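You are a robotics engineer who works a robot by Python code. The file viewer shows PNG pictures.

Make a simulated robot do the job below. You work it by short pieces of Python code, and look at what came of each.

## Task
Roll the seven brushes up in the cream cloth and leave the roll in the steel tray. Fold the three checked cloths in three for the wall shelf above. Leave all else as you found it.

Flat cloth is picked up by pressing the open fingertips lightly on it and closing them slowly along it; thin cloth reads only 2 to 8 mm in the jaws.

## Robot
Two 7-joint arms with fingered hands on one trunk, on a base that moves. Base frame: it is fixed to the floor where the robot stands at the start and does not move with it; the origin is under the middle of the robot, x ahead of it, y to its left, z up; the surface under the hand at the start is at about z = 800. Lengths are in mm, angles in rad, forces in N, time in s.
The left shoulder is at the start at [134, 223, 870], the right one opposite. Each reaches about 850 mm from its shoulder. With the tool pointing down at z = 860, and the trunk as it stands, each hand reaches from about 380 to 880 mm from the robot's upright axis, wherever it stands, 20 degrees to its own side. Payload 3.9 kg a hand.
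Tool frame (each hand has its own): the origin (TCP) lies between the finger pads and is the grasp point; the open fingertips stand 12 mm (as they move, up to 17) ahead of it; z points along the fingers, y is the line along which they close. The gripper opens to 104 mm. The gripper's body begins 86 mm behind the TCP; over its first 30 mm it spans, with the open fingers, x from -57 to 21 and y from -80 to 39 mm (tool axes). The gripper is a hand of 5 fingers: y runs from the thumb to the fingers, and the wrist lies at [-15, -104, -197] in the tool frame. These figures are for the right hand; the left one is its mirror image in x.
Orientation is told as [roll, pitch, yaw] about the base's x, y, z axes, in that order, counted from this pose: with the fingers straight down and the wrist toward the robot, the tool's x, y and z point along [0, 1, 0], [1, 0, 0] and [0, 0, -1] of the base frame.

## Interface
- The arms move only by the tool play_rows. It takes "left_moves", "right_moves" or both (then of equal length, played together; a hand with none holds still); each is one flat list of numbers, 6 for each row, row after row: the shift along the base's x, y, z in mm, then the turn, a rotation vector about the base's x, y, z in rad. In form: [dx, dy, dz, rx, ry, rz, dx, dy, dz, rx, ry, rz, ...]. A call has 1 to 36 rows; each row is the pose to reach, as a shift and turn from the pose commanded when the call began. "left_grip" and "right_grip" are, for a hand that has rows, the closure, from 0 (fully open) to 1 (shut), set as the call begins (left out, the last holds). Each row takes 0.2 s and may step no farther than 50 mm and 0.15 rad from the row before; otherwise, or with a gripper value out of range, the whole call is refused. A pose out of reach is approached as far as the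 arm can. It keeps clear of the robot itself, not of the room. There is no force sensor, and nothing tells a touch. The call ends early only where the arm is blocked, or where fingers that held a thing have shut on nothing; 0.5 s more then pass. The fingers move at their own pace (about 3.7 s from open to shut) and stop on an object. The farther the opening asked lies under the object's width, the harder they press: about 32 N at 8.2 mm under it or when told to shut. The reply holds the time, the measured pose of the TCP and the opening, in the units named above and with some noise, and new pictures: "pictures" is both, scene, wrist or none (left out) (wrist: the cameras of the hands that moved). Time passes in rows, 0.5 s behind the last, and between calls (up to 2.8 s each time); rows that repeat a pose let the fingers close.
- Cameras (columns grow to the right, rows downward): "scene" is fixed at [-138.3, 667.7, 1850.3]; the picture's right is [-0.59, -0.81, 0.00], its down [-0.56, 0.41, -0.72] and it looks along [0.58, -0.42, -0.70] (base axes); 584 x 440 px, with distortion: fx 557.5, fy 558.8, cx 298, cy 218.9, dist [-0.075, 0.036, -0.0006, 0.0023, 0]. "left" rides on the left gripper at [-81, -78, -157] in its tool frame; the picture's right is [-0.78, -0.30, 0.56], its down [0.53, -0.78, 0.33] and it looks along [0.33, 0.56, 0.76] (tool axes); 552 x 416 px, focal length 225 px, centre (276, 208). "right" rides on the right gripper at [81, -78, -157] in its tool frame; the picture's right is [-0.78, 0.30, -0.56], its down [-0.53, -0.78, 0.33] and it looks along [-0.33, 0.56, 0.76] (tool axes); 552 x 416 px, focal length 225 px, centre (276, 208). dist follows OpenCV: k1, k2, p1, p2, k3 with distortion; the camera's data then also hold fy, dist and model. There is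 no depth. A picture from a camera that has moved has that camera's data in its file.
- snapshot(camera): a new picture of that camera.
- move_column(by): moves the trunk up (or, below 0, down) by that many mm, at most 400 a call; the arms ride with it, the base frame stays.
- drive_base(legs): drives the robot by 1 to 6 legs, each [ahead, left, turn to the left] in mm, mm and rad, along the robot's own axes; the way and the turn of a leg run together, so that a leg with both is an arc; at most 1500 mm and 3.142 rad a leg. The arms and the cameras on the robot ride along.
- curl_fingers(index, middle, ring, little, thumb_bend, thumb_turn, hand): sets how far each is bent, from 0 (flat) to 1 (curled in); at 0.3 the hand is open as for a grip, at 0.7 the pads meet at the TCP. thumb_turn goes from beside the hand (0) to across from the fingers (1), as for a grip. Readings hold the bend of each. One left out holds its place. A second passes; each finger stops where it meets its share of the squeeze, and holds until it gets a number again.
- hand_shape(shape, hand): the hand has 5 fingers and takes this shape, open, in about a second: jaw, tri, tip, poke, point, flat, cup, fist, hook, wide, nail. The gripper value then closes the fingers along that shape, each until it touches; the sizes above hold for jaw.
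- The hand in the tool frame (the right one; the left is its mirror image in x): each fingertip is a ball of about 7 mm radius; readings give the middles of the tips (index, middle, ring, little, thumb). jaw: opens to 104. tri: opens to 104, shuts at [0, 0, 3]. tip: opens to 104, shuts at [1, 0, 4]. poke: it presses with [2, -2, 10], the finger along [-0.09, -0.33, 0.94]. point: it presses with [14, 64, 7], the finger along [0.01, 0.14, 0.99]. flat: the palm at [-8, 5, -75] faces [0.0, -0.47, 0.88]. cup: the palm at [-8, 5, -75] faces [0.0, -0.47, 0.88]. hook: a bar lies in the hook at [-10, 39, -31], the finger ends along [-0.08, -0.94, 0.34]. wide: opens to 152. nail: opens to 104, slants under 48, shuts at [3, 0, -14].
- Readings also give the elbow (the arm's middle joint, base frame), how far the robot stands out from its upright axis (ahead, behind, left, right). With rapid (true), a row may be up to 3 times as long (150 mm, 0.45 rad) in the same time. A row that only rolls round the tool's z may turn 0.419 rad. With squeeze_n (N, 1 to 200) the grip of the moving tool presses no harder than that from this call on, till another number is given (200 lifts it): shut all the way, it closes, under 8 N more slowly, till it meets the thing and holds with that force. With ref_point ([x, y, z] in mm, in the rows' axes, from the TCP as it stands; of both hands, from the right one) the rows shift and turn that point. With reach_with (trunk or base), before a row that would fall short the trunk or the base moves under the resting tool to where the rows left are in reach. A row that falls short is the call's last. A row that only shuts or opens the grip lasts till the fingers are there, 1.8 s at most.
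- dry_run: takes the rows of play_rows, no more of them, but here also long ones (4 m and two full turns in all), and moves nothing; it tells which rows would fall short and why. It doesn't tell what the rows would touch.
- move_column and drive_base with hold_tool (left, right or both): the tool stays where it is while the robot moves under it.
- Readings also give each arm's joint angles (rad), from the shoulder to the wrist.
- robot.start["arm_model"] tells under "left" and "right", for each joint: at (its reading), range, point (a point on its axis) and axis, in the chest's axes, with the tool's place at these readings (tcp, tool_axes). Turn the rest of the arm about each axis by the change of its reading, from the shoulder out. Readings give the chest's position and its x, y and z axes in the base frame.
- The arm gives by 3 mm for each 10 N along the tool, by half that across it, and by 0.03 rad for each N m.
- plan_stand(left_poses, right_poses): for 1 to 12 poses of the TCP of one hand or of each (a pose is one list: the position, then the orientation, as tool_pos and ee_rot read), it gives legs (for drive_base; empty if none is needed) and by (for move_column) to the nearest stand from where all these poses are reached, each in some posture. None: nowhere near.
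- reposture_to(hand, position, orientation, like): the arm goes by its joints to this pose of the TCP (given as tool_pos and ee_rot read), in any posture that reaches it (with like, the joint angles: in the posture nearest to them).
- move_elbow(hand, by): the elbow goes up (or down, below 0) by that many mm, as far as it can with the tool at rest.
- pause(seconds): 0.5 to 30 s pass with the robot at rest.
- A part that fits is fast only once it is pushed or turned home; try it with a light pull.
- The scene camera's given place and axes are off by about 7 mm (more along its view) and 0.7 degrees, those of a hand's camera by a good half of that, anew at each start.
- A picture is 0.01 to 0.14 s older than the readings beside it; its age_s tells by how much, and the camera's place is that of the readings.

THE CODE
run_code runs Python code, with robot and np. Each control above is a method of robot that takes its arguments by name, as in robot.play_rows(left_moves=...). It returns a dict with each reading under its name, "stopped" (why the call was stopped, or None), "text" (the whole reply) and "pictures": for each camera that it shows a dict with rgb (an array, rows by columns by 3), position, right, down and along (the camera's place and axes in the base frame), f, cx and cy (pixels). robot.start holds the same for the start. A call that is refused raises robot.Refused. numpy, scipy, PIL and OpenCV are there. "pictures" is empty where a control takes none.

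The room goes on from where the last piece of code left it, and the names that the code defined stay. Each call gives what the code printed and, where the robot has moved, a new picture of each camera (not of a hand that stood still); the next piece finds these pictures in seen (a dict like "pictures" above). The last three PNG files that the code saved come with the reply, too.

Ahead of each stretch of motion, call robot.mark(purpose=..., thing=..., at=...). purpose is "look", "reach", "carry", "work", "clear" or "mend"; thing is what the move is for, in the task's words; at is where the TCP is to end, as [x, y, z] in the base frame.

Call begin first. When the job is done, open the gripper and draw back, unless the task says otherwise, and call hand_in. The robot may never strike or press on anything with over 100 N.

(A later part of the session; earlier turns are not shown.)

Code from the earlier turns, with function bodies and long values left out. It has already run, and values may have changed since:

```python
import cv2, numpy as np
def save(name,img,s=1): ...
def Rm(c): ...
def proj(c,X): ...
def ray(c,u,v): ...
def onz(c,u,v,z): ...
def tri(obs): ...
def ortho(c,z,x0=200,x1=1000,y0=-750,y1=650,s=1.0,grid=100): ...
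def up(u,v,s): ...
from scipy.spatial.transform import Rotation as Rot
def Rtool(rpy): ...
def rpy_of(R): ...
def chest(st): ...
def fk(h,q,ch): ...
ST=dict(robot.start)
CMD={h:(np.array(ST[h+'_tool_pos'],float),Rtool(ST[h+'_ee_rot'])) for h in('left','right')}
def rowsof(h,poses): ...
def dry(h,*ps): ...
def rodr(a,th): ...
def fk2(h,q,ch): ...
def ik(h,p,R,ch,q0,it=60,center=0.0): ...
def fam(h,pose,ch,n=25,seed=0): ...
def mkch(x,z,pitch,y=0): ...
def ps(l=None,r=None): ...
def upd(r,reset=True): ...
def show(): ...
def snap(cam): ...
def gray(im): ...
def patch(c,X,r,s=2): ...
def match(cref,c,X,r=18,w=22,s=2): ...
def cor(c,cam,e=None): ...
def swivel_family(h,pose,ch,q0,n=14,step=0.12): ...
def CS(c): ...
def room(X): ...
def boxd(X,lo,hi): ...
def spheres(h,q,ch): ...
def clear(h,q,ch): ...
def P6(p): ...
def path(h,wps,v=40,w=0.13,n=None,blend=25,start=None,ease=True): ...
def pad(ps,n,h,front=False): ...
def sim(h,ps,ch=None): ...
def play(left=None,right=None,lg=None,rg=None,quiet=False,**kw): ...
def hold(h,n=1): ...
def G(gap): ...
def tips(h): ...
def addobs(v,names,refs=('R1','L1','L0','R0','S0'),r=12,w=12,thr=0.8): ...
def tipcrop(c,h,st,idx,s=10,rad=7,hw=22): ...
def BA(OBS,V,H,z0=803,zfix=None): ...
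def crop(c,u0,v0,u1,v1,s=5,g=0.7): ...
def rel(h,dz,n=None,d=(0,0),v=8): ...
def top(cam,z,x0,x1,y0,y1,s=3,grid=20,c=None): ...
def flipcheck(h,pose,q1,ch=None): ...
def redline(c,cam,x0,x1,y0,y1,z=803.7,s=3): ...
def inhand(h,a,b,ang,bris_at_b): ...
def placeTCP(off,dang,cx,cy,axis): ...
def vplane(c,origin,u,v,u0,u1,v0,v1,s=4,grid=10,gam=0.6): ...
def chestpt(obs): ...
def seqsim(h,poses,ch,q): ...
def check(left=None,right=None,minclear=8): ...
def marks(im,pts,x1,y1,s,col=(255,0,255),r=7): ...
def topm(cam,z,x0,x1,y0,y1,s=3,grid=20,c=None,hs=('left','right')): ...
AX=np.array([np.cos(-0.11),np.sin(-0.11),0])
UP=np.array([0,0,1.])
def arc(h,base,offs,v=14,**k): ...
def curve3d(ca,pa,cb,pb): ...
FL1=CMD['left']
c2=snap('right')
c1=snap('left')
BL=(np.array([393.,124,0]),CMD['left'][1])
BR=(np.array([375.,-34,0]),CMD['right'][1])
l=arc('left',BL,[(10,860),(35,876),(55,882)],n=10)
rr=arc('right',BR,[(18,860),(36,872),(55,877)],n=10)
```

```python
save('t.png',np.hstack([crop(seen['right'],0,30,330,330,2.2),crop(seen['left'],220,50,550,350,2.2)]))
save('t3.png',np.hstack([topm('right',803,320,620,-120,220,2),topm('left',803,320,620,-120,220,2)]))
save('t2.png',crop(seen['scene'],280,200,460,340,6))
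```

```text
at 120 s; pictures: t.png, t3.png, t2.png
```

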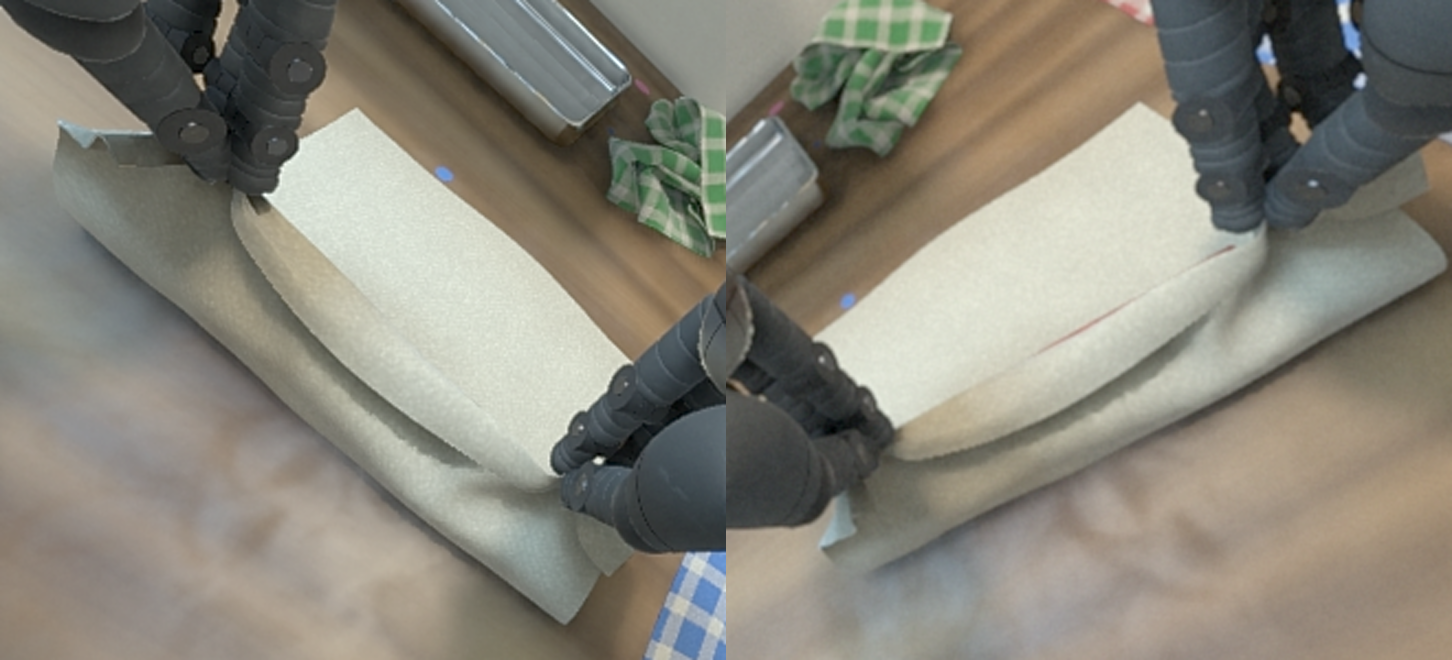

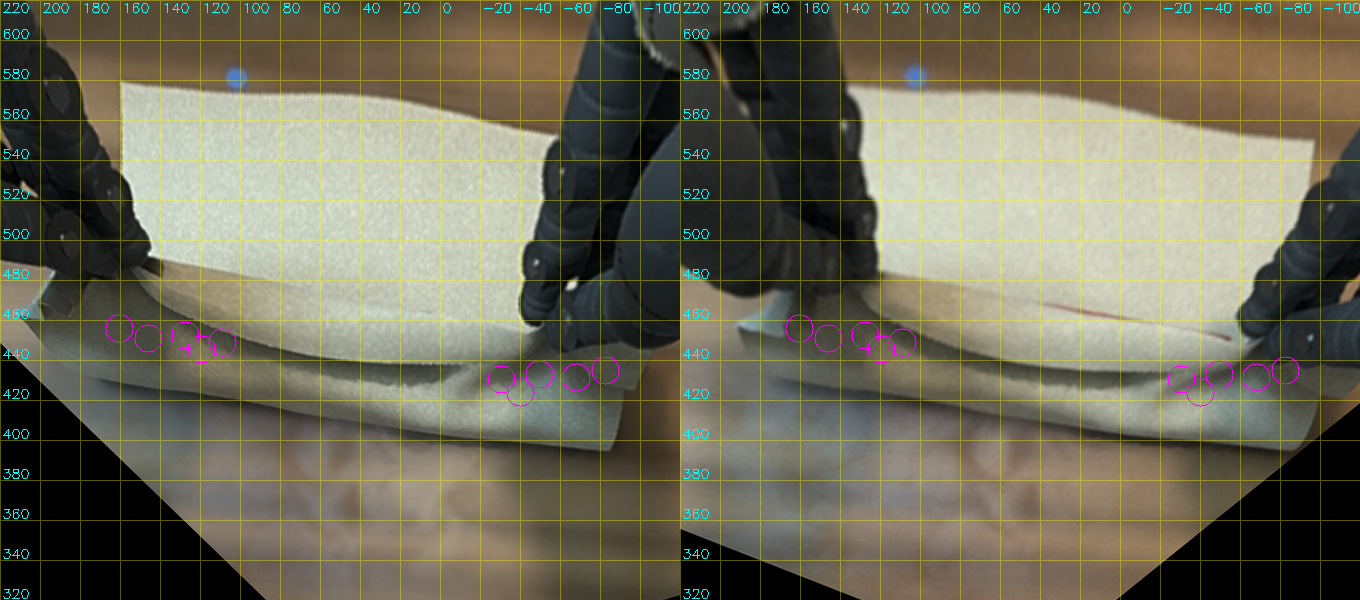

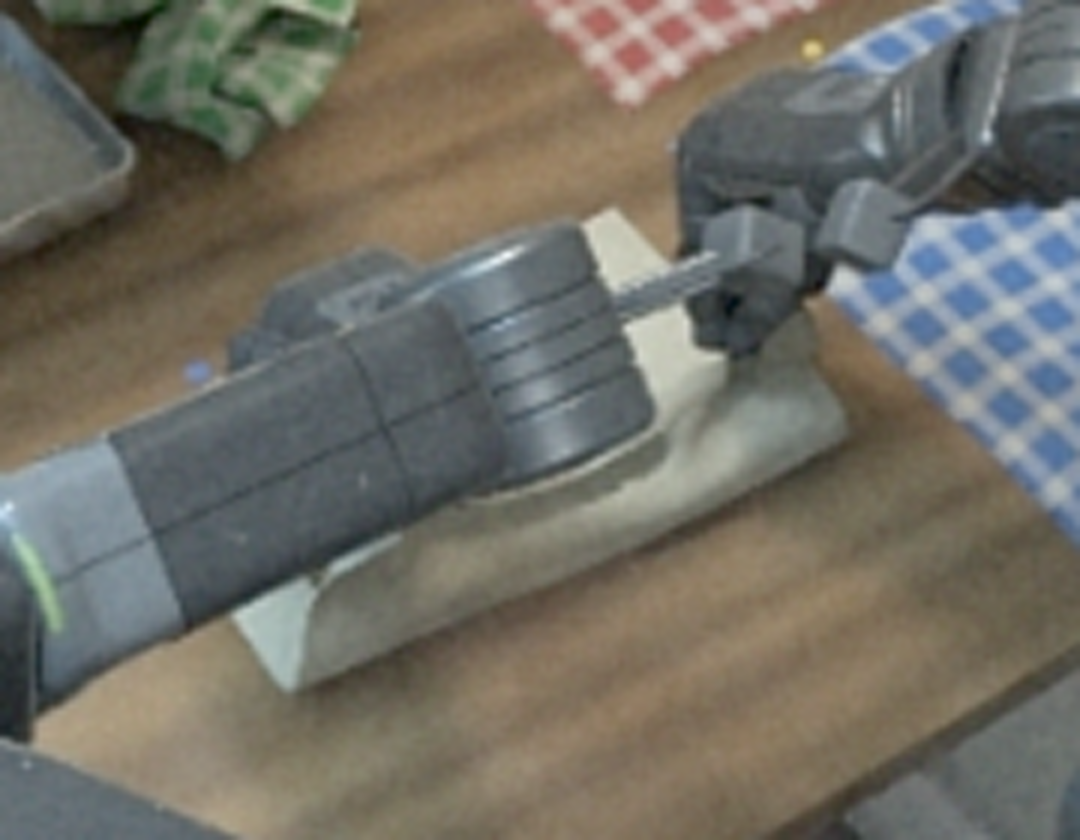

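```python
robot.mark(purpose='work',thing='cream cloth',at=(BL[0]+AX*118+UP*822).tolist())
l=arc('left',BL,[(78,884),(104,868),(120,843),(120,822)],n=11);rr=arc('right',BR,[(78,880),(103,865),(118,842),(118,822)],n=11)
if check(l,rr): play(l,rr)
def look(x0=380,x1=640,y0=-120,y1=220,z=803,s=2):
    c=[snap('right'),snap('left'),snap('scene')]
    save('t.png',np.hstack([crop(c[0],0,10,330,330,2.2),crop(c[1],220,10,550,330,2.2)]))
    save('t3.png',np.hstack([topm('right',z,x0,x1,y0,y1,s,c=c[0]),topm('left',z,x0,x1,y0,y1,s,c=c[1])]))
    return c
C=look()
```

```text
left 11 {'clear': (56, 'table', 'knuck'), 'err': np.float64(0.4), 'margin': np.float64(0.54), 'q': [1.41, 0.36, -1.78, 1.67, 0.66, -1.06, 1.45], 'el': [325.0, 439.0, 1096.0]}
right 11 {'clear': (56, 'table', 'knuck'), 'err': np.float64(0.3), 'margin': np.float64(0.3), 'q': [0.42, 0.45, -0.45, 1.94, 0.35, -1.42, 0.51], 'el': [155.0, -241.0, 892.0]}
['every row is in reach']
t 123.1 stopped None base [-0.9, 116.4, 0.011] chest [-15.3, 116.1, 1169.1] pitch 0.048 trav [-280.0, 111.0]
  left [511.2, 111.0, 821.9] [-0.072, -0.033, -0.188] gap 0.0 jaw q [1.4, 0.36, -1.78, 1.67, 0.64, -1.06, 1.45] el [324.0, 441.0, 1092.0]
  right [491.8, -46.7, 822.8] [0.066, -0.031, 0.103] gap 0.0 jaw q [0.42, 0.45, -0.44, 1.94, 0.35, -1.41, 0.51] el [152.0, -240.0, 892.0]
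at 123 s; pictures: scene, right, left, t.png, t3.png
```

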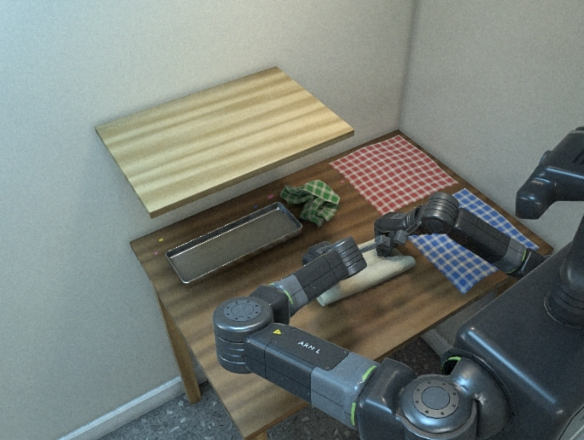

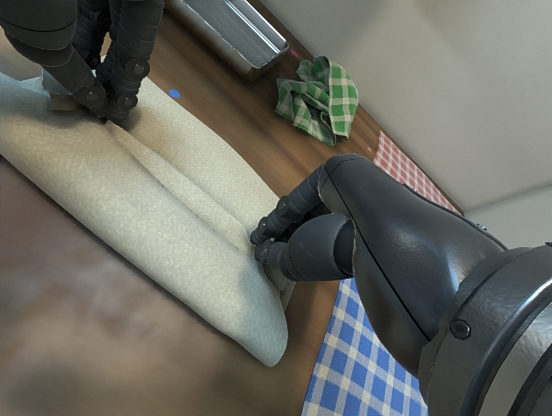

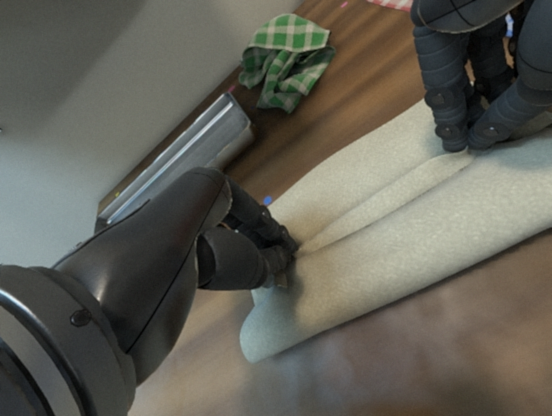

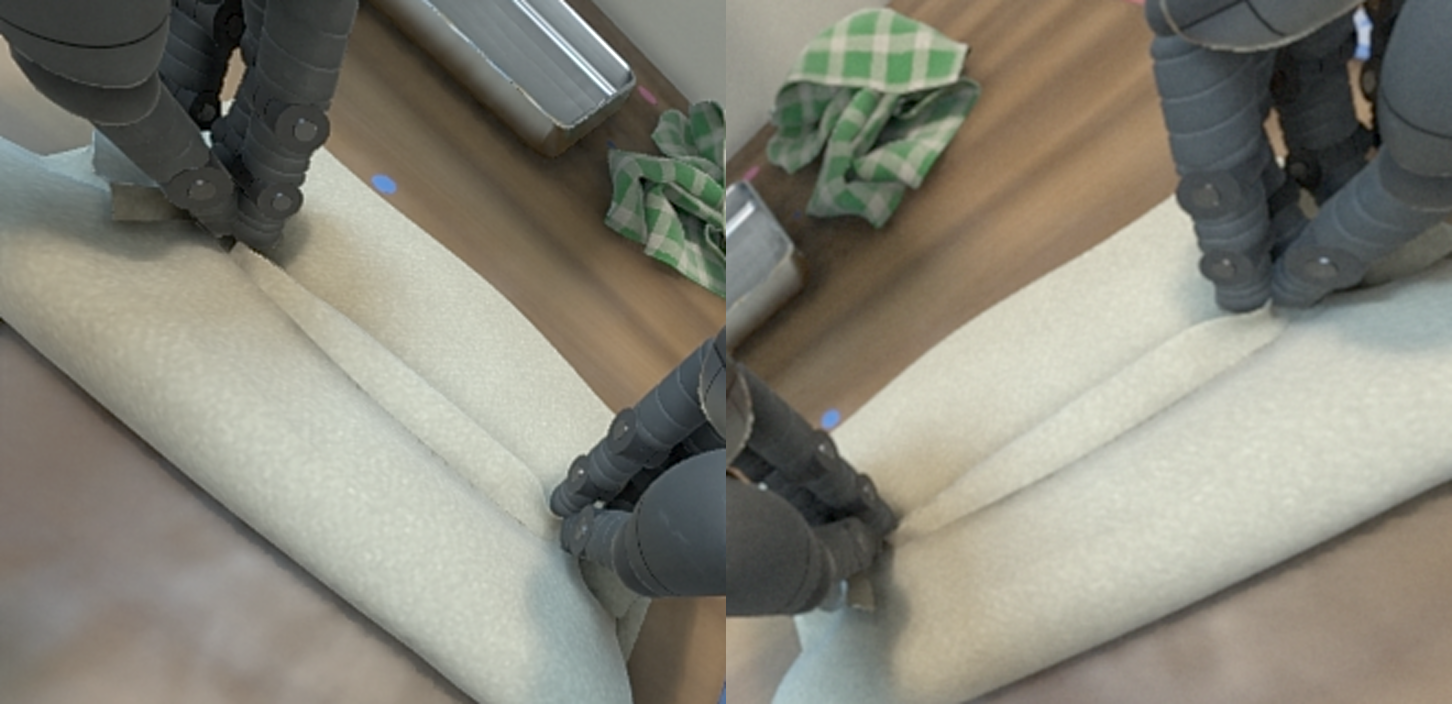

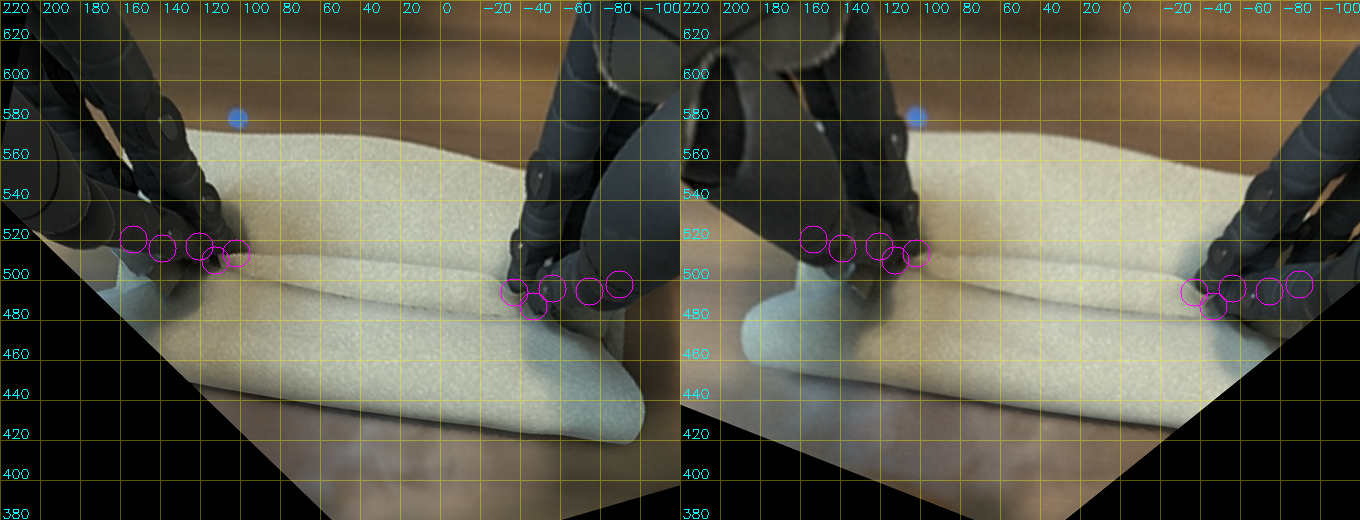

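```python
ch=chest(ST)
BYAW=-0.125
AX=np.array([np.cos(BYAW),np.sin(BYAW),0]);AY=np.cross(UP,AX)
def gp(h,c,th,dy=76,roll=0.07,yaw=0.1,dz=0):
    """hand pose gripping the bundle whose middle is c, turned th about its axis"""
    s=1 if h=='left' else -1
    R=Rot.from_rotvec(AY*th).as_matrix()@Rtool([-s*roll,0,BYAW-s*yaw])
    return (np.array(c,float)+s*dy*AY-R[:,2]*(3.5+dz),R)
c=np.array([459,45,813.])
for q0 in (ST['right_joint angles'],[0.7,0.68,-0.9,1.94,0.5,-1.3,0.9],[1.0,0.75,-1.3,1.94,0.6,-1.2,1.2]):
    q=np.array(q0)
    for th,d,z in((-0.1,0,0),(0.4,10,8),(0.9,20,20),(0.9,70,20)):
        p,R=gp('right',c+AX*d+UP*z,th);q,e,J=ik('right',p,R,ch,q);print(th,round(e),q.round(2),J[3].round(),clear('right',q,ch))
q=np.array(ST['left_joint angles'])
for th,d,z in((-0.1,0,0),(0.4,10,8),(0.9,20,20),(0.9,70,20)):
    p,R=gp('left',c+AX*d+UP*z,th);q,e,J=ik('left',p,R,ch,q);print('L',th,round(e),q.round(2),J[3].round(),clear('left',q,ch))
print(check([gp('left',c,-0.1),gp('left',c+AX*20+UP*20,0.9)],[gp('right',c,-0.1),gp('right',c+AX*20+UP*20,0.9)]))
```

```text
-0.1 0 [ 0.28  0.42 -0.5   2.12  0.1  -1.46  0.69] [ 115. -231.  872.] (51, 'table', 'knuck')
0.4 0 [ 0.59  0.32 -0.42  1.76  0.49 -1.85  0.6 ] [ 204. -199.  903.] (43, 'table', 'elbow')
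0.9 0 [ 0.91  0.28 -0.54  1.18  0.85 -2.01  0.58] [ 279. -184.  969.] (29, 'table', 'knuck')
0.9 0 [ 1.08  0.2  -0.58  0.81  0.82 -1.9   0.42] [ 313. -159. 1012.] (29, 'table', 'knuck')
-0.1 0 [ 0.58  0.72 -0.92  2.12  0.24 -1.39  1.11] [ 170. -310.  949.] (33, 'side', 'elbow')
0.4 0 [ 0.83  0.61 -0.86  1.76  0.84 -1.61  0.91] [ 233. -280.  975.] (47, 'table', 'knuck')
0.9 0 [ 1.03  0.42 -0.87  1.18  1.17 -1.84  0.69] [ 289. -222. 1004.] (29, 'table', 'knuck')
0.9 0 [ 1.16  0.29 -0.9   0.81  1.13 -1.79  0.5 ] [ 318. -183. 1035.] (29, 'table', 'knuck')
-0.1 0 [ 0.92  0.84 -1.33  2.12  0.32 -1.31  1.39] [ 211. -335. 1016.] (10, 'side', 'elbow')
0.4 0 [ 1.12  0.74 -1.28  1.76  1.04 -1.38  1.07] [ 256. -310. 1046.] (37, 'side', 'elbow')
0.9 0 [ 1.23  0.51 -1.29  1.18  1.49 -1.63  0.74] [ 303. -248. 1057.] (29, 'table', 'knuck')
0.9 0 [ 1.3   0.36 -1.3   0.81  1.48 -1.64  0.54] [ 327. -201. 1070.] (29, 'table', 'knuck')
L -0.1 0 [ 1.37  0.44 -1.81  1.88  0.47 -1.13  1.57] [ 314.  463. 1084.] (51, 'table', 'knuck')
L 0.4 0 [ 1.51  0.3  -1.8   1.46  1.33 -1.08  1.06] [ 336.  420. 1127.] (47, 'table', 'knuck')
L 0.9 0 [ 1.46 -0.03 -1.78  0.64  1.87 -1.49  0.48] [ 343.  312. 1108.] (29, 'table', 'knuck')
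L 0.9 36 [ 1.45 -0.22 -1.85  0.22  1.98 -1.58  0.26] [ 332.  252. 1107.] (33, 'shelf', 'wrist')
left 2 {'clear': (30, 'table', 'knuck'), 'err': np.float64(0.2), 'margin': np.float64(0.37), 'q': [1.47, -0.03, -1.8, 0.64, 1.9, -1.48, 0.48], 'el': [344.0, 312.0, 1110.0]}
right 2 {'clear': (29, 'table', 'knuck'), 'err': np.float64(4.4), 'margin': np.float64(0.0), 'q': [0.9, 0.27, -0.53, 1.18, 0.84, -2.01, 0.57], 'el': [279.0, -182.0, 967.0]}
['every row is in reach']
True
at 123 s; pictures: scene
```

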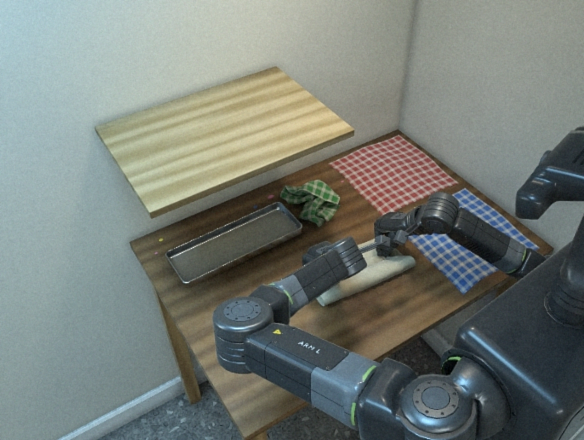

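```python
robot.mark(purpose='clear',thing='cream cloth',at=gp('left',c+UP*42,-0.1)[0].tolist())
play(rel('left',1,n=1,d=(4,0)),rel('right',1,n=1,d=(4,0)),lg=G(15),rg=G(15),quiet=True)
ps={h:path(h,[(CMD[h][0]+[3,0,26],CMD[h][1])],v=13,ease=False) for h in CMD}
play(ps['left'],ps['right'],quiet=True)
robot.mark(purpose='reach',thing='cream cloth',at=gp('left',c+UP*42,-0.1)[0].tolist())
ps={h:path(h,[(CMD[h][0]+[-10,0,14],CMD[h][1]),gp(h,c+UP*42,-0.1)],n=9) for h in CMD}
if check(ps['left'],ps['right']): play(ps['left'],ps['right'],lg=G(70),rg=G(70))
C=look();print(tips('left').round(),tips('right').round())
```

```text
left 9 {'clear': (86, 'table', 'knuck'), 'err': np.float64(0.4), 'margin': np.float64(0.58), 'q': [1.45, 0.45, -1.78, 1.94, 0.57, -1.18, 1.54], 'el': [318.0, 468.0, 1111.0]}
right 9 {'clear': (59, 'table', 'elbow'), 'err': np.float64(0.1), 'margin': np.float64(0.33), 'q': [0.36, 0.42, -0.49, 2.18, 0.15, -1.59, 0.69], 'el': [140.0, -231.0, 881.0]}
['every row is in reach']
t 127.4 stopped None base [-0.9, 116.4, 0.011] chest [-15.6, 116.2, 1169.1] pitch 0.047 trav [-280.0, 111.0]
  left [467.1, 120.6, 858.8] [-0.059, -0.1, -0.222] gap 70.1 jaw q [1.45, 0.45, -1.78, 1.94, 0.55, -1.19, 1.55] el [318.0, 468.0, 1108.0]
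  right [448.0, -30.4, 859.0] [0.058, -0.098, -0.021] gap 68.8 jaw q [0.36, 0.42, -0.48, 2.18, 0.15, -1.58, 0.68] el [136.0, -231.0, 881.0]
[[507. 105. 859.]
 [511. 122. 859.]
 [515. 138. 862.]
 [518. 154. 873.]
 [426. 131. 852.]] [[490. -25. 859.]
 [491. -42. 858.]
 [491. -59. 860.]
 [489. -74. 873.]
 [405. -30. 853.]]
at 127 s; pictures: scene, right, left, t.png, t3.png
```

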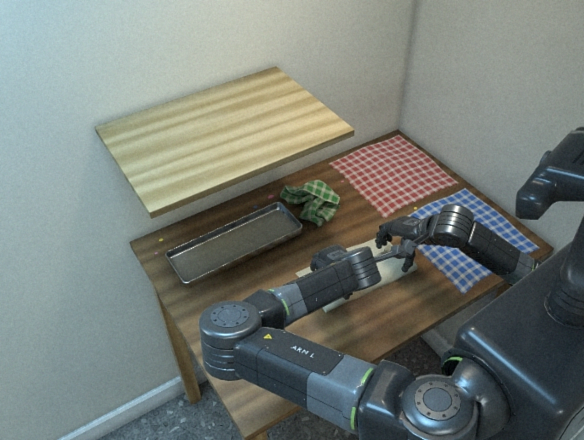

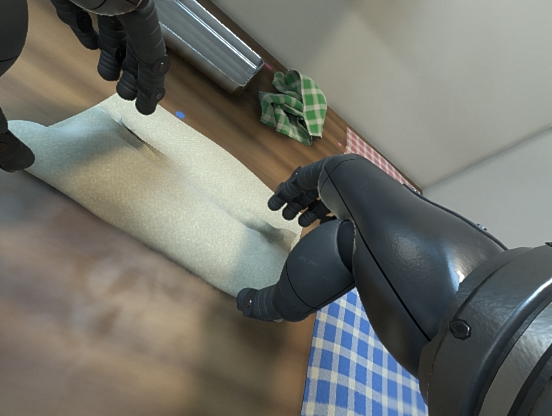

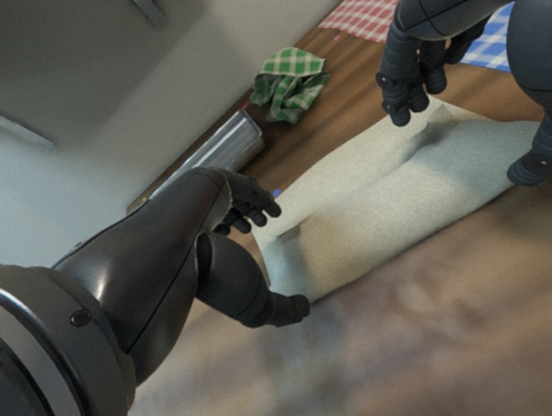

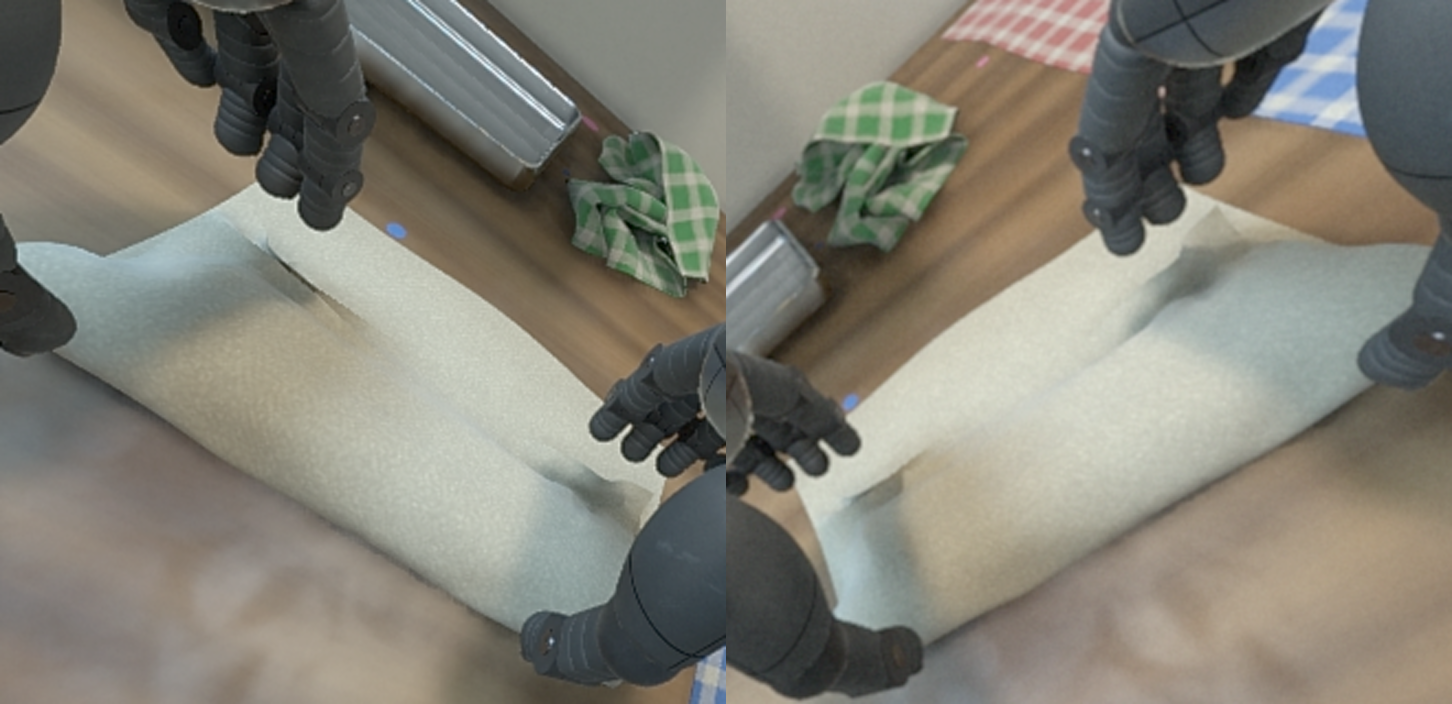

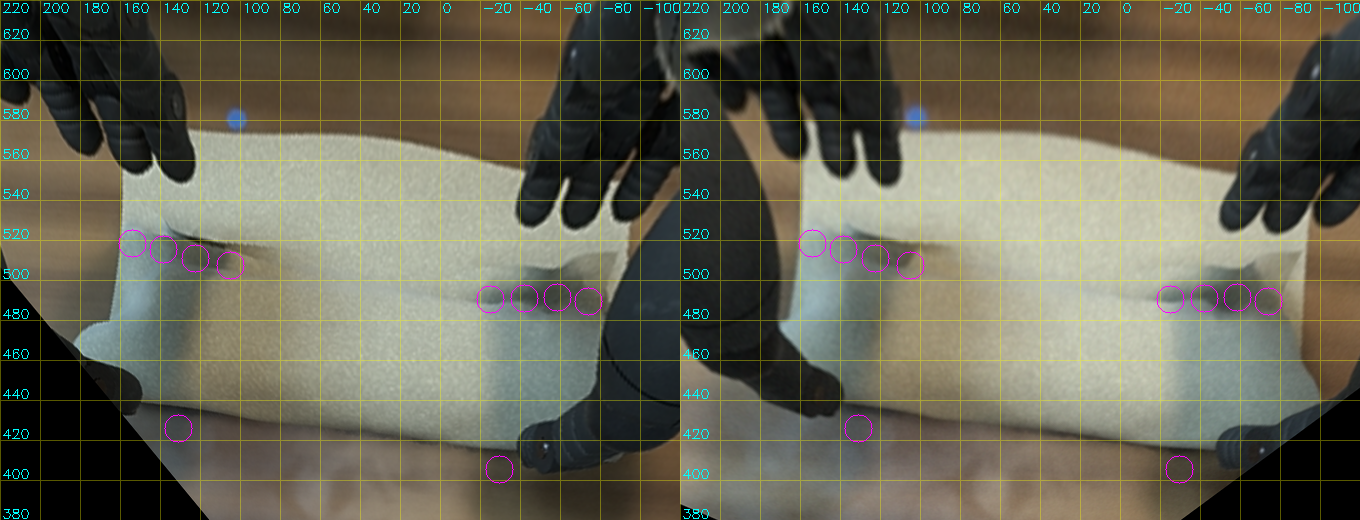

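```python
c=np.array([453,45,812.])
robot.mark(purpose='reach',thing='cream cloth',at=gp('left',c,-0.04)[0].tolist())
ps={h:path(h,[gp(h,c+UP*16,-0.04),gp(h,c,-0.04)],v=[14,8]) for h in CMD}
play(ps['left'],ps['right'],quiet=True);print(tips('left').round(),tips('right').round())
robot.mark(purpose='work',thing='cream cloth',at=gp('left',c,-0.04)[0].tolist())
play(hold('left',6),hold('right',6),lg=G(15),rg=G(15),squeeze_n=7)
C=look();print(tips('left').round(),tips('right').round())
```

```text
[[502. 105. 817.]
 [506. 122. 816.]
 [511. 138. 819.]
 [514. 153. 830.]
 [421. 131. 813.]] [[485. -26. 814.]
 [485. -42. 813.]
 [486. -59. 814.]
 [485. -75. 827.]
 [400. -30. 812.]]
t 132.0 stopped None base [-0.9, 116.4, 0.011] chest [-16.6, 116.3, 1169.1] pitch 0.047 trav [-280.0, 111.0]
  left [461.2, 120.7, 819.5] [-0.065, -0.047, -0.23] gap 23.7 jaw q [1.39, 0.43, -1.82, 1.87, 0.55, -1.13, 1.54] el [316.0, 462.0, 1091.0]
  right [442.2, -30.7, 816.3] [0.063, -0.042, -0.023] gap 31.4 jaw q [0.3, 0.42, -0.49, 2.11, 0.15, -1.5, 0.68] el [119.0, -231.0, 875.0]
[[476. 111. 817.]
 [481. 128. 817.]
 [479. 146. 817.]
 [484. 160. 829.]
 [442. 126. 815.]] [[468. -25. 813.]
 [462. -43. 812.]
 [457. -59. 816.]
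 [458. -74. 826.]
 [415. -29. 813.]]
at 132 s; pictures: scene, right, left, t.png, t3.png
```

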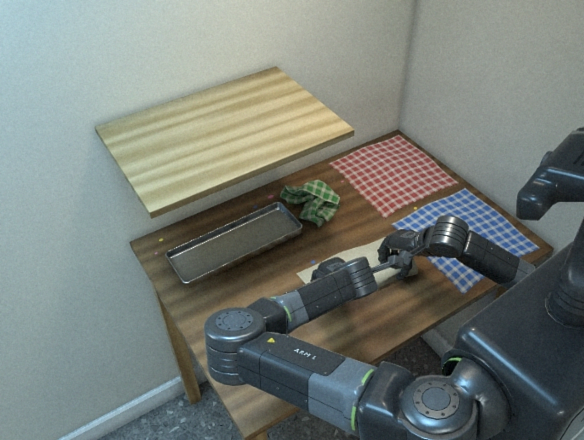

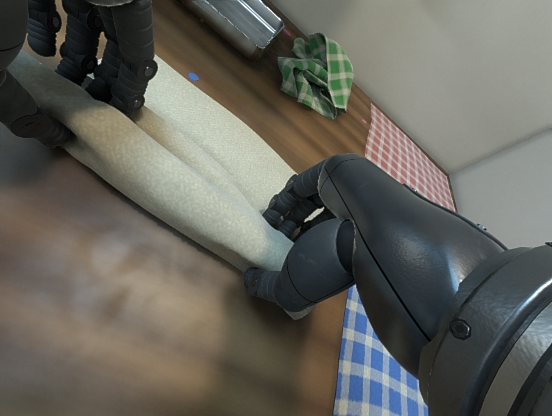

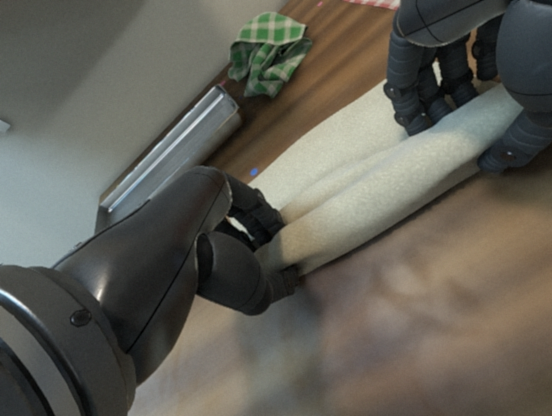

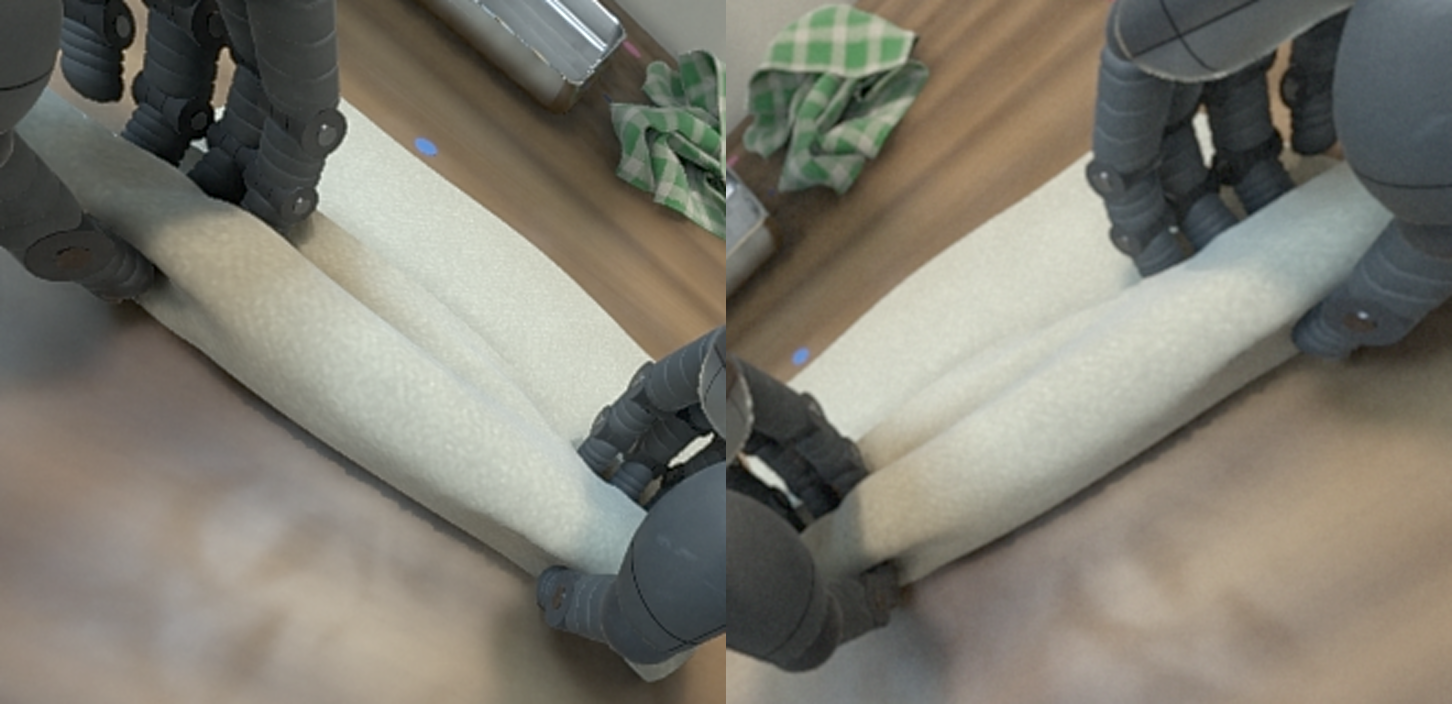

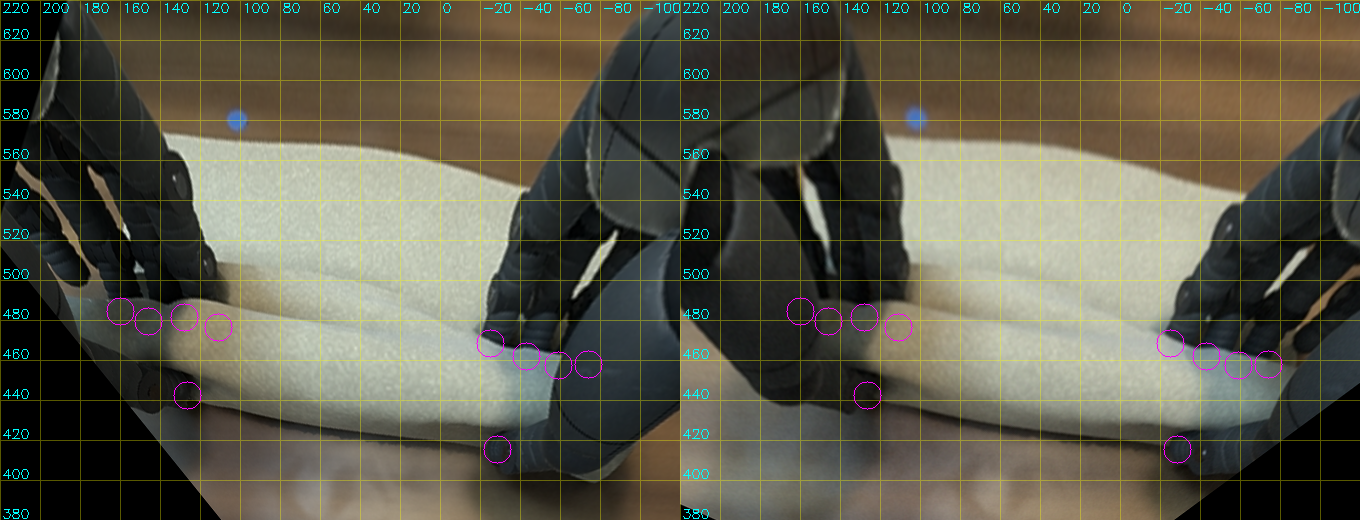

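```python
c2=np.array([467,45,811.])
robot.mark(purpose='mend',thing='brushes',at=gp('left',c2,-0.02)[0].tolist())
l=path('left',[gp('left',c+UP*14+AX*2,-0.04),gp('left',c2+UP*18,-0.02)],n=5)+[gp('left',c2+UP*18,-0.02)]*5
l+=path('left',[gp('left',c2,-0.02)],v=6,start=l[-1])
if check(l): play(l,lg=G(88))
C=look();print(tips('left').round(),tips('right').round())
```

```text
left 14 {'clear': (48, 'table', 'knuck'), 'err': np.float64(0.4), 'margin': np.float64(0.64), 'q': [1.4, 0.42, -1.81, 1.8, 0.61, -1.08, 1.49], 'el': [318.0, 457.0, 1094.0]}
['every row is in reach']
t 135.4 stopped None base [-0.9, 116.4, 0.011] chest [-16.1, 116.3, 1169.1] pitch 0.047 trav [-280.0, 111.0]
  left [474.8, 121.3, 815.0] [-0.066, -0.024, -0.225] gap 89.0 jaw q [1.4, 0.42, -1.82, 1.81, 0.6, -1.09, 1.51] el [318.0, 458.0, 1092.0]
  right [442.9, -30.5, 816.4] [0.063, -0.04, -0.023] gap 30.7 jaw q [0.3, 0.42, -0.49, 2.11, 0.15, -1.5, 0.68] el [119.0, -231.0, 875.0]
[[523. 104. 812.]
 [526. 120. 812.]
 [531. 137. 813.]
 [535. 153. 829.]
 [423. 133. 811.]] [[468. -25. 813.]
 [462. -43. 813.]
 [458. -59. 816.]
 [459. -74. 826.]
 [417. -29. 813.]]
at 135 s; pictures: scene, left, t.png, t3.png
```

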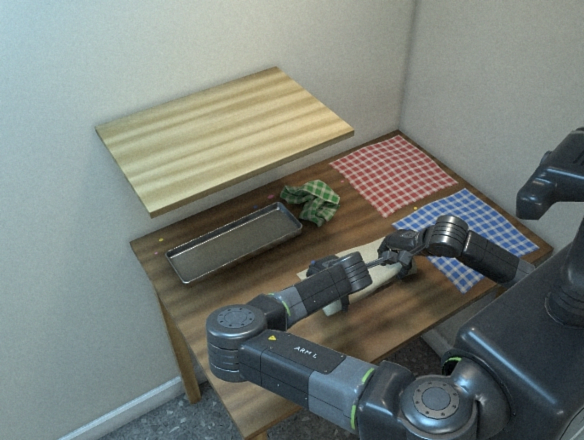

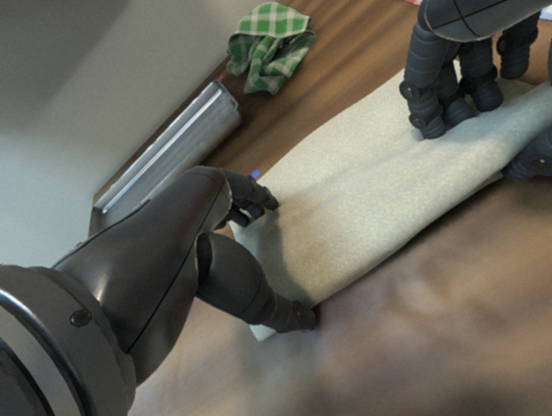

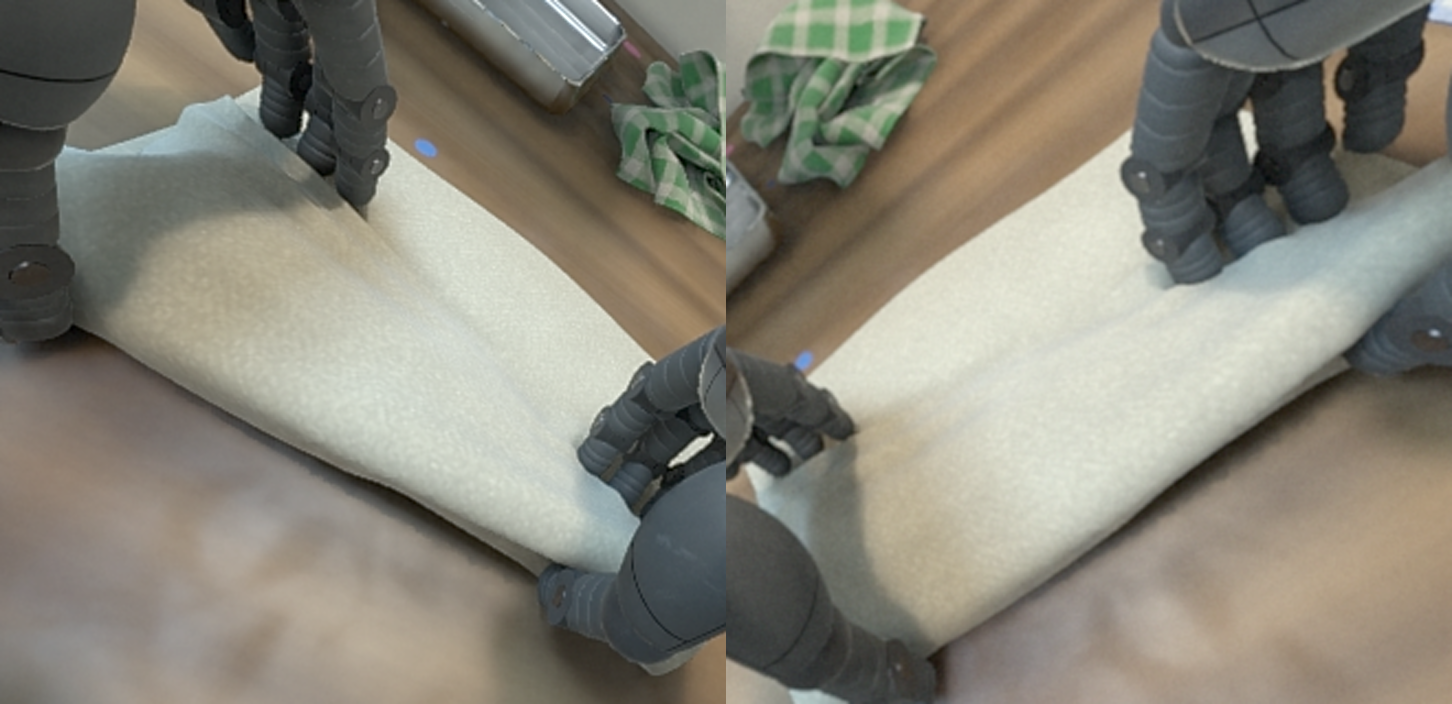

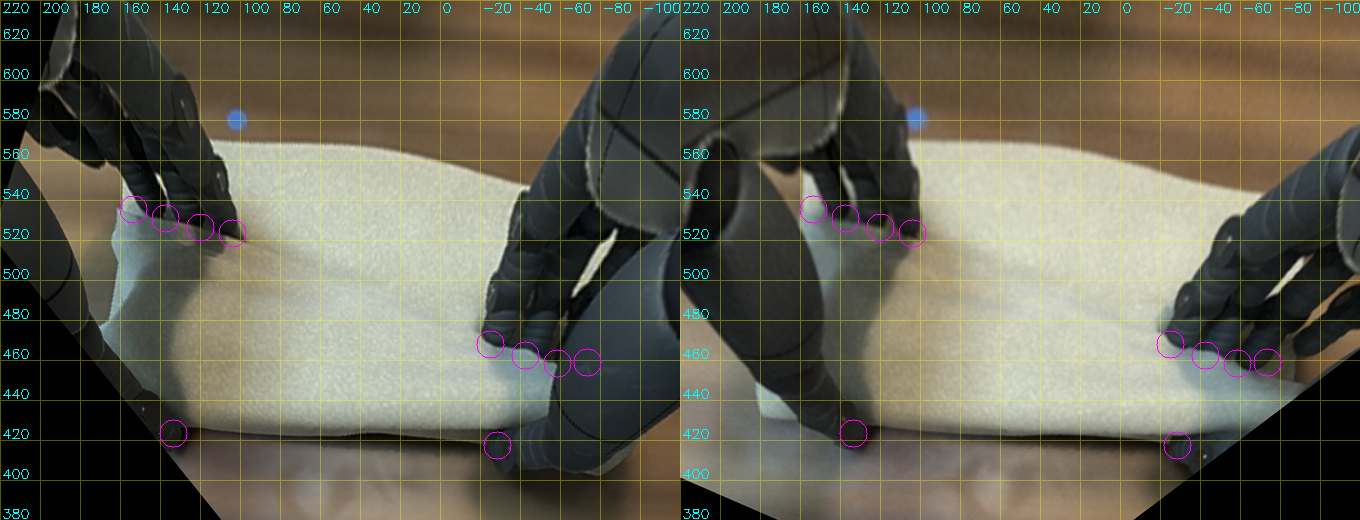

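```python
c3=np.array([453,45,810.5])
robot.mark(purpose='work',thing='brushes',at=gp('left',c3,-0.02)[0].tolist())
l=path('left',[gp('left',c3,-0.02)],n=10,ease=False)+[gp('left',c3,-0.02)]*5
play(l,lg=G(20),squeeze_n=7)
C=look();print(tips('left').round(),tips('right').round())
```

```text
t 138.6 stopped None base [-0.9, 116.4, 0.011] chest [-16.4, 116.4, 1169.1] pitch 0.047 trav [-280.0, 111.0]
  left [462.8, 121.4, 817.2] [-0.065, -0.033, -0.223] gap 64.6 jaw q [1.39, 0.43, -1.82, 1.86, 0.56, -1.12, 1.54] el [316.0, 461.0, 1090.0]
  right [443.0, -31.1, 817.2] [0.063, -0.038, -0.024] gap 31.0 jaw q [0.3, 0.42, -0.49, 2.11, 0.15, -1.51, 0.68] el [120.0, -230.0, 875.0]
[[498. 107. 814.]
 [506. 123. 814.]
 [503. 141. 817.]
 [506. 157. 827.]
 [425. 131. 813.]] [[468. -26. 813.]
 [462. -43. 813.]
 [458. -59. 817.]
 [459. -74. 827.]
 [417. -29. 813.]]
at 139 s; pictures: scene, left, t.png, t3.png
```

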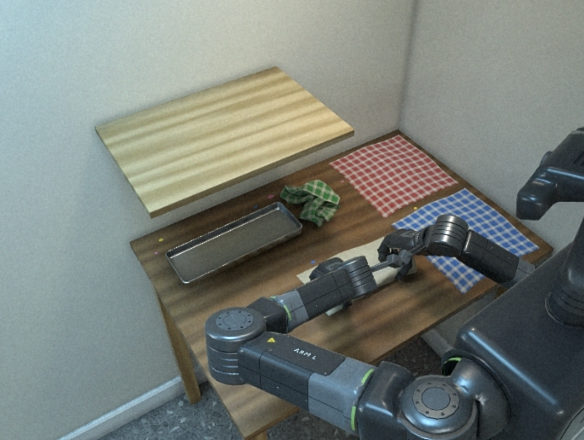

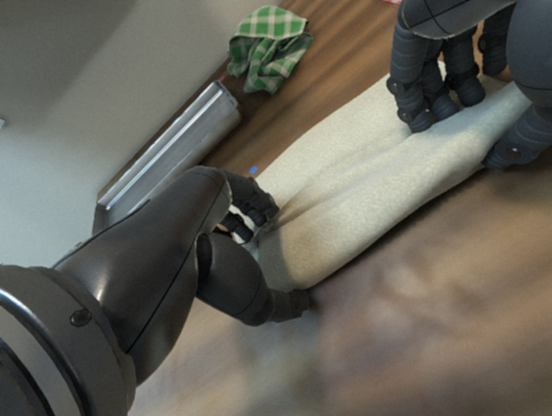

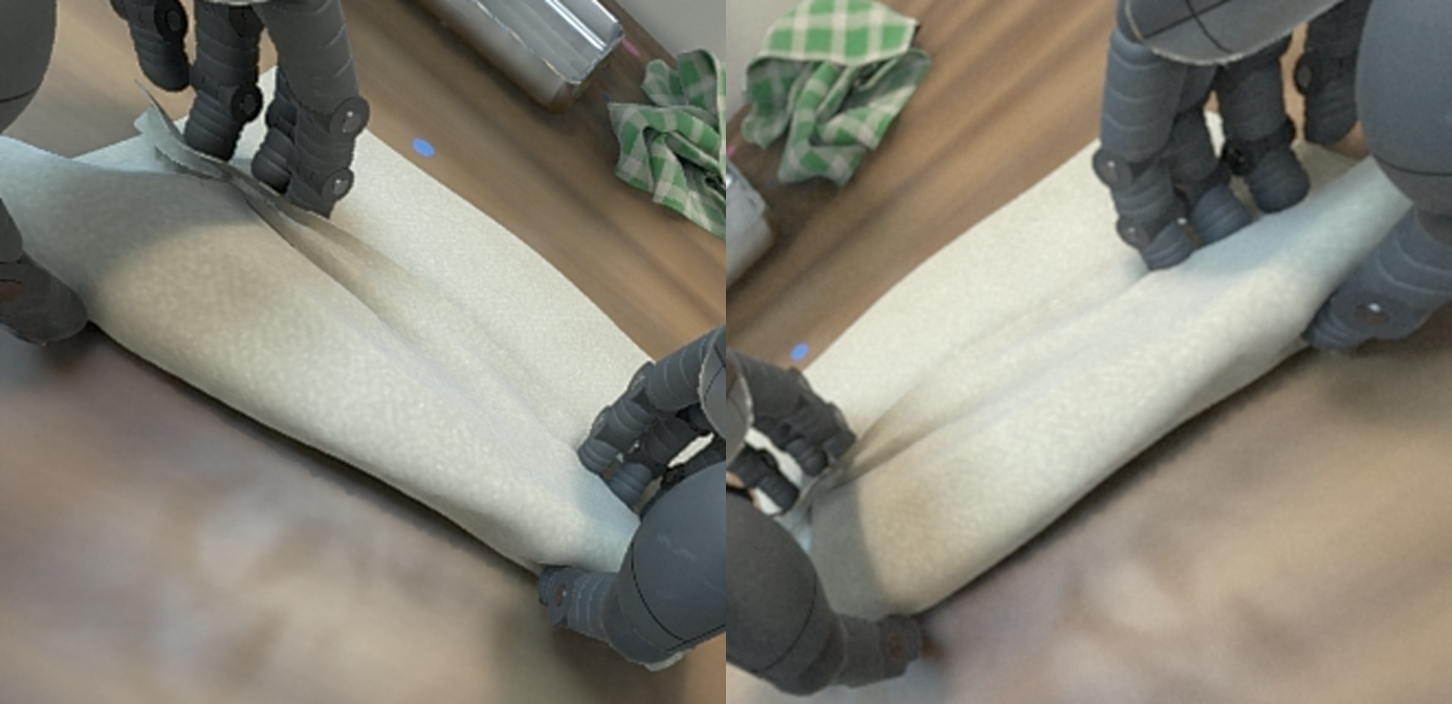

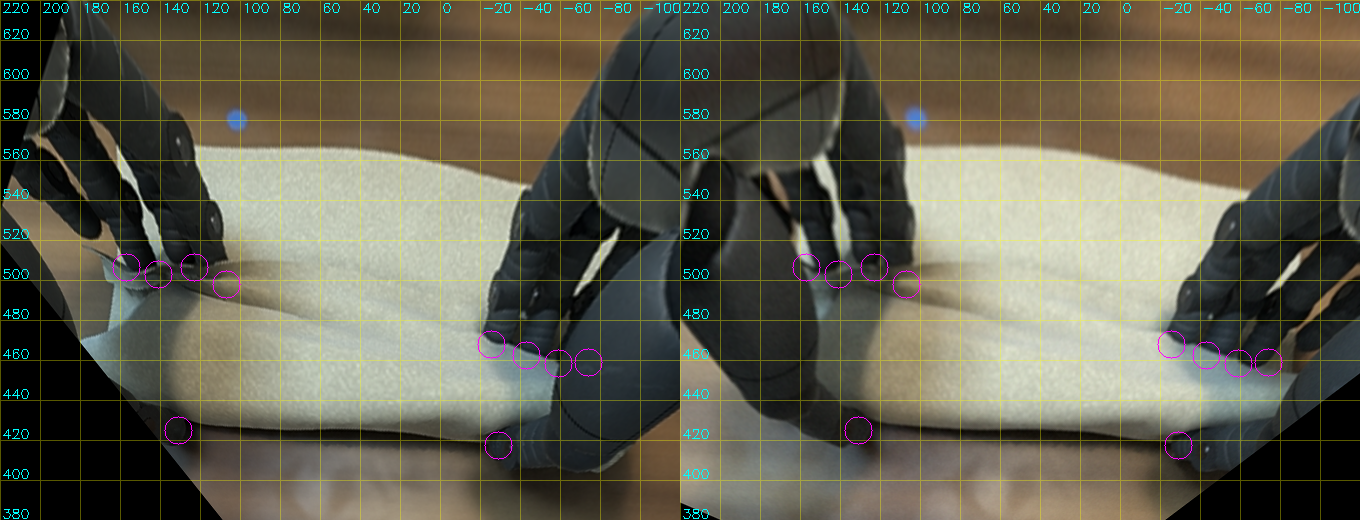

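```python
def turn(h,piv,dth,n,shift=(0,0,0)):
    p,R=CMD[h];out=[]
    for i in range(1,n+1):
        Q=Rot.from_rotvec(AY*dth*i/n).as_matrix();out.append((piv+Q@(p-piv)+np.array(shift)*i/n,Q@R))
    return out
piv={h:tips(h)[:2].mean(0) for h in CMD}
ps={h:turn(h,piv[h],0.5,7,(0,0,3)) for h in CMD}
robot.mark(purpose='work',thing='cream cloth',at=ps['left'][-1][0].tolist())
if check(ps['left'],ps['right']): play(ps['left'],ps['right'])
C=look();print(tips('left').round(),tips('right').round())
```

```text
left 7 {'clear': (50, 'table', 'knuck'), 'err': np.float64(0.0), 'margin': np.float64(0.7), 'q': [1.48, 0.3, -1.72, 1.44, 1.39, -1.19, 1.0], 'el': [334.0, 421.0, 1119.0]}
right 7 {'clear': (44, 'table', 'elbow'), 'err': np.float64(0.0), 'margin': np.float64(0.09), 'q': [0.59, 0.31, -0.4, 1.77, 0.53, -1.92, 0.6], 'el': [205.0, -196.0, 904.0]}
['every row is in reach']
t 140.6 stopped None base [-0.9, 116.4, 0.011] chest [-14.6, 116.1, 1168.9] pitch 0.048 trav [-280.0, 111.0]
  left [465.9, 120.0, 836.5] [-0.126, 0.475, -0.239] gap 31.4 jaw q [1.47, 0.31, -1.71, 1.46, 1.37, -1.19, 1.02] el [334.0, 424.0, 1115.0]
  right [446.7, -30.7, 828.6] [0.12, 0.456, -0.01] gap 18.6 jaw q [0.59, 0.34, -0.43, 1.78, 0.55, -1.89, 0.63] el [204.0, -204.0, 906.0]
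[[480. 111. 826.]
 [487. 126. 822.]
 [486. 143. 824.]
 [497. 158. 833.]
 [449. 124. 843.]] [[458. -25. 821.]
 [456. -41. 819.]
 [453. -59. 821.]
 [459. -75. 829.]
 [431. -29. 833.]]
at 141 s; pictures: scene, right, left, t.png, t3.png
```

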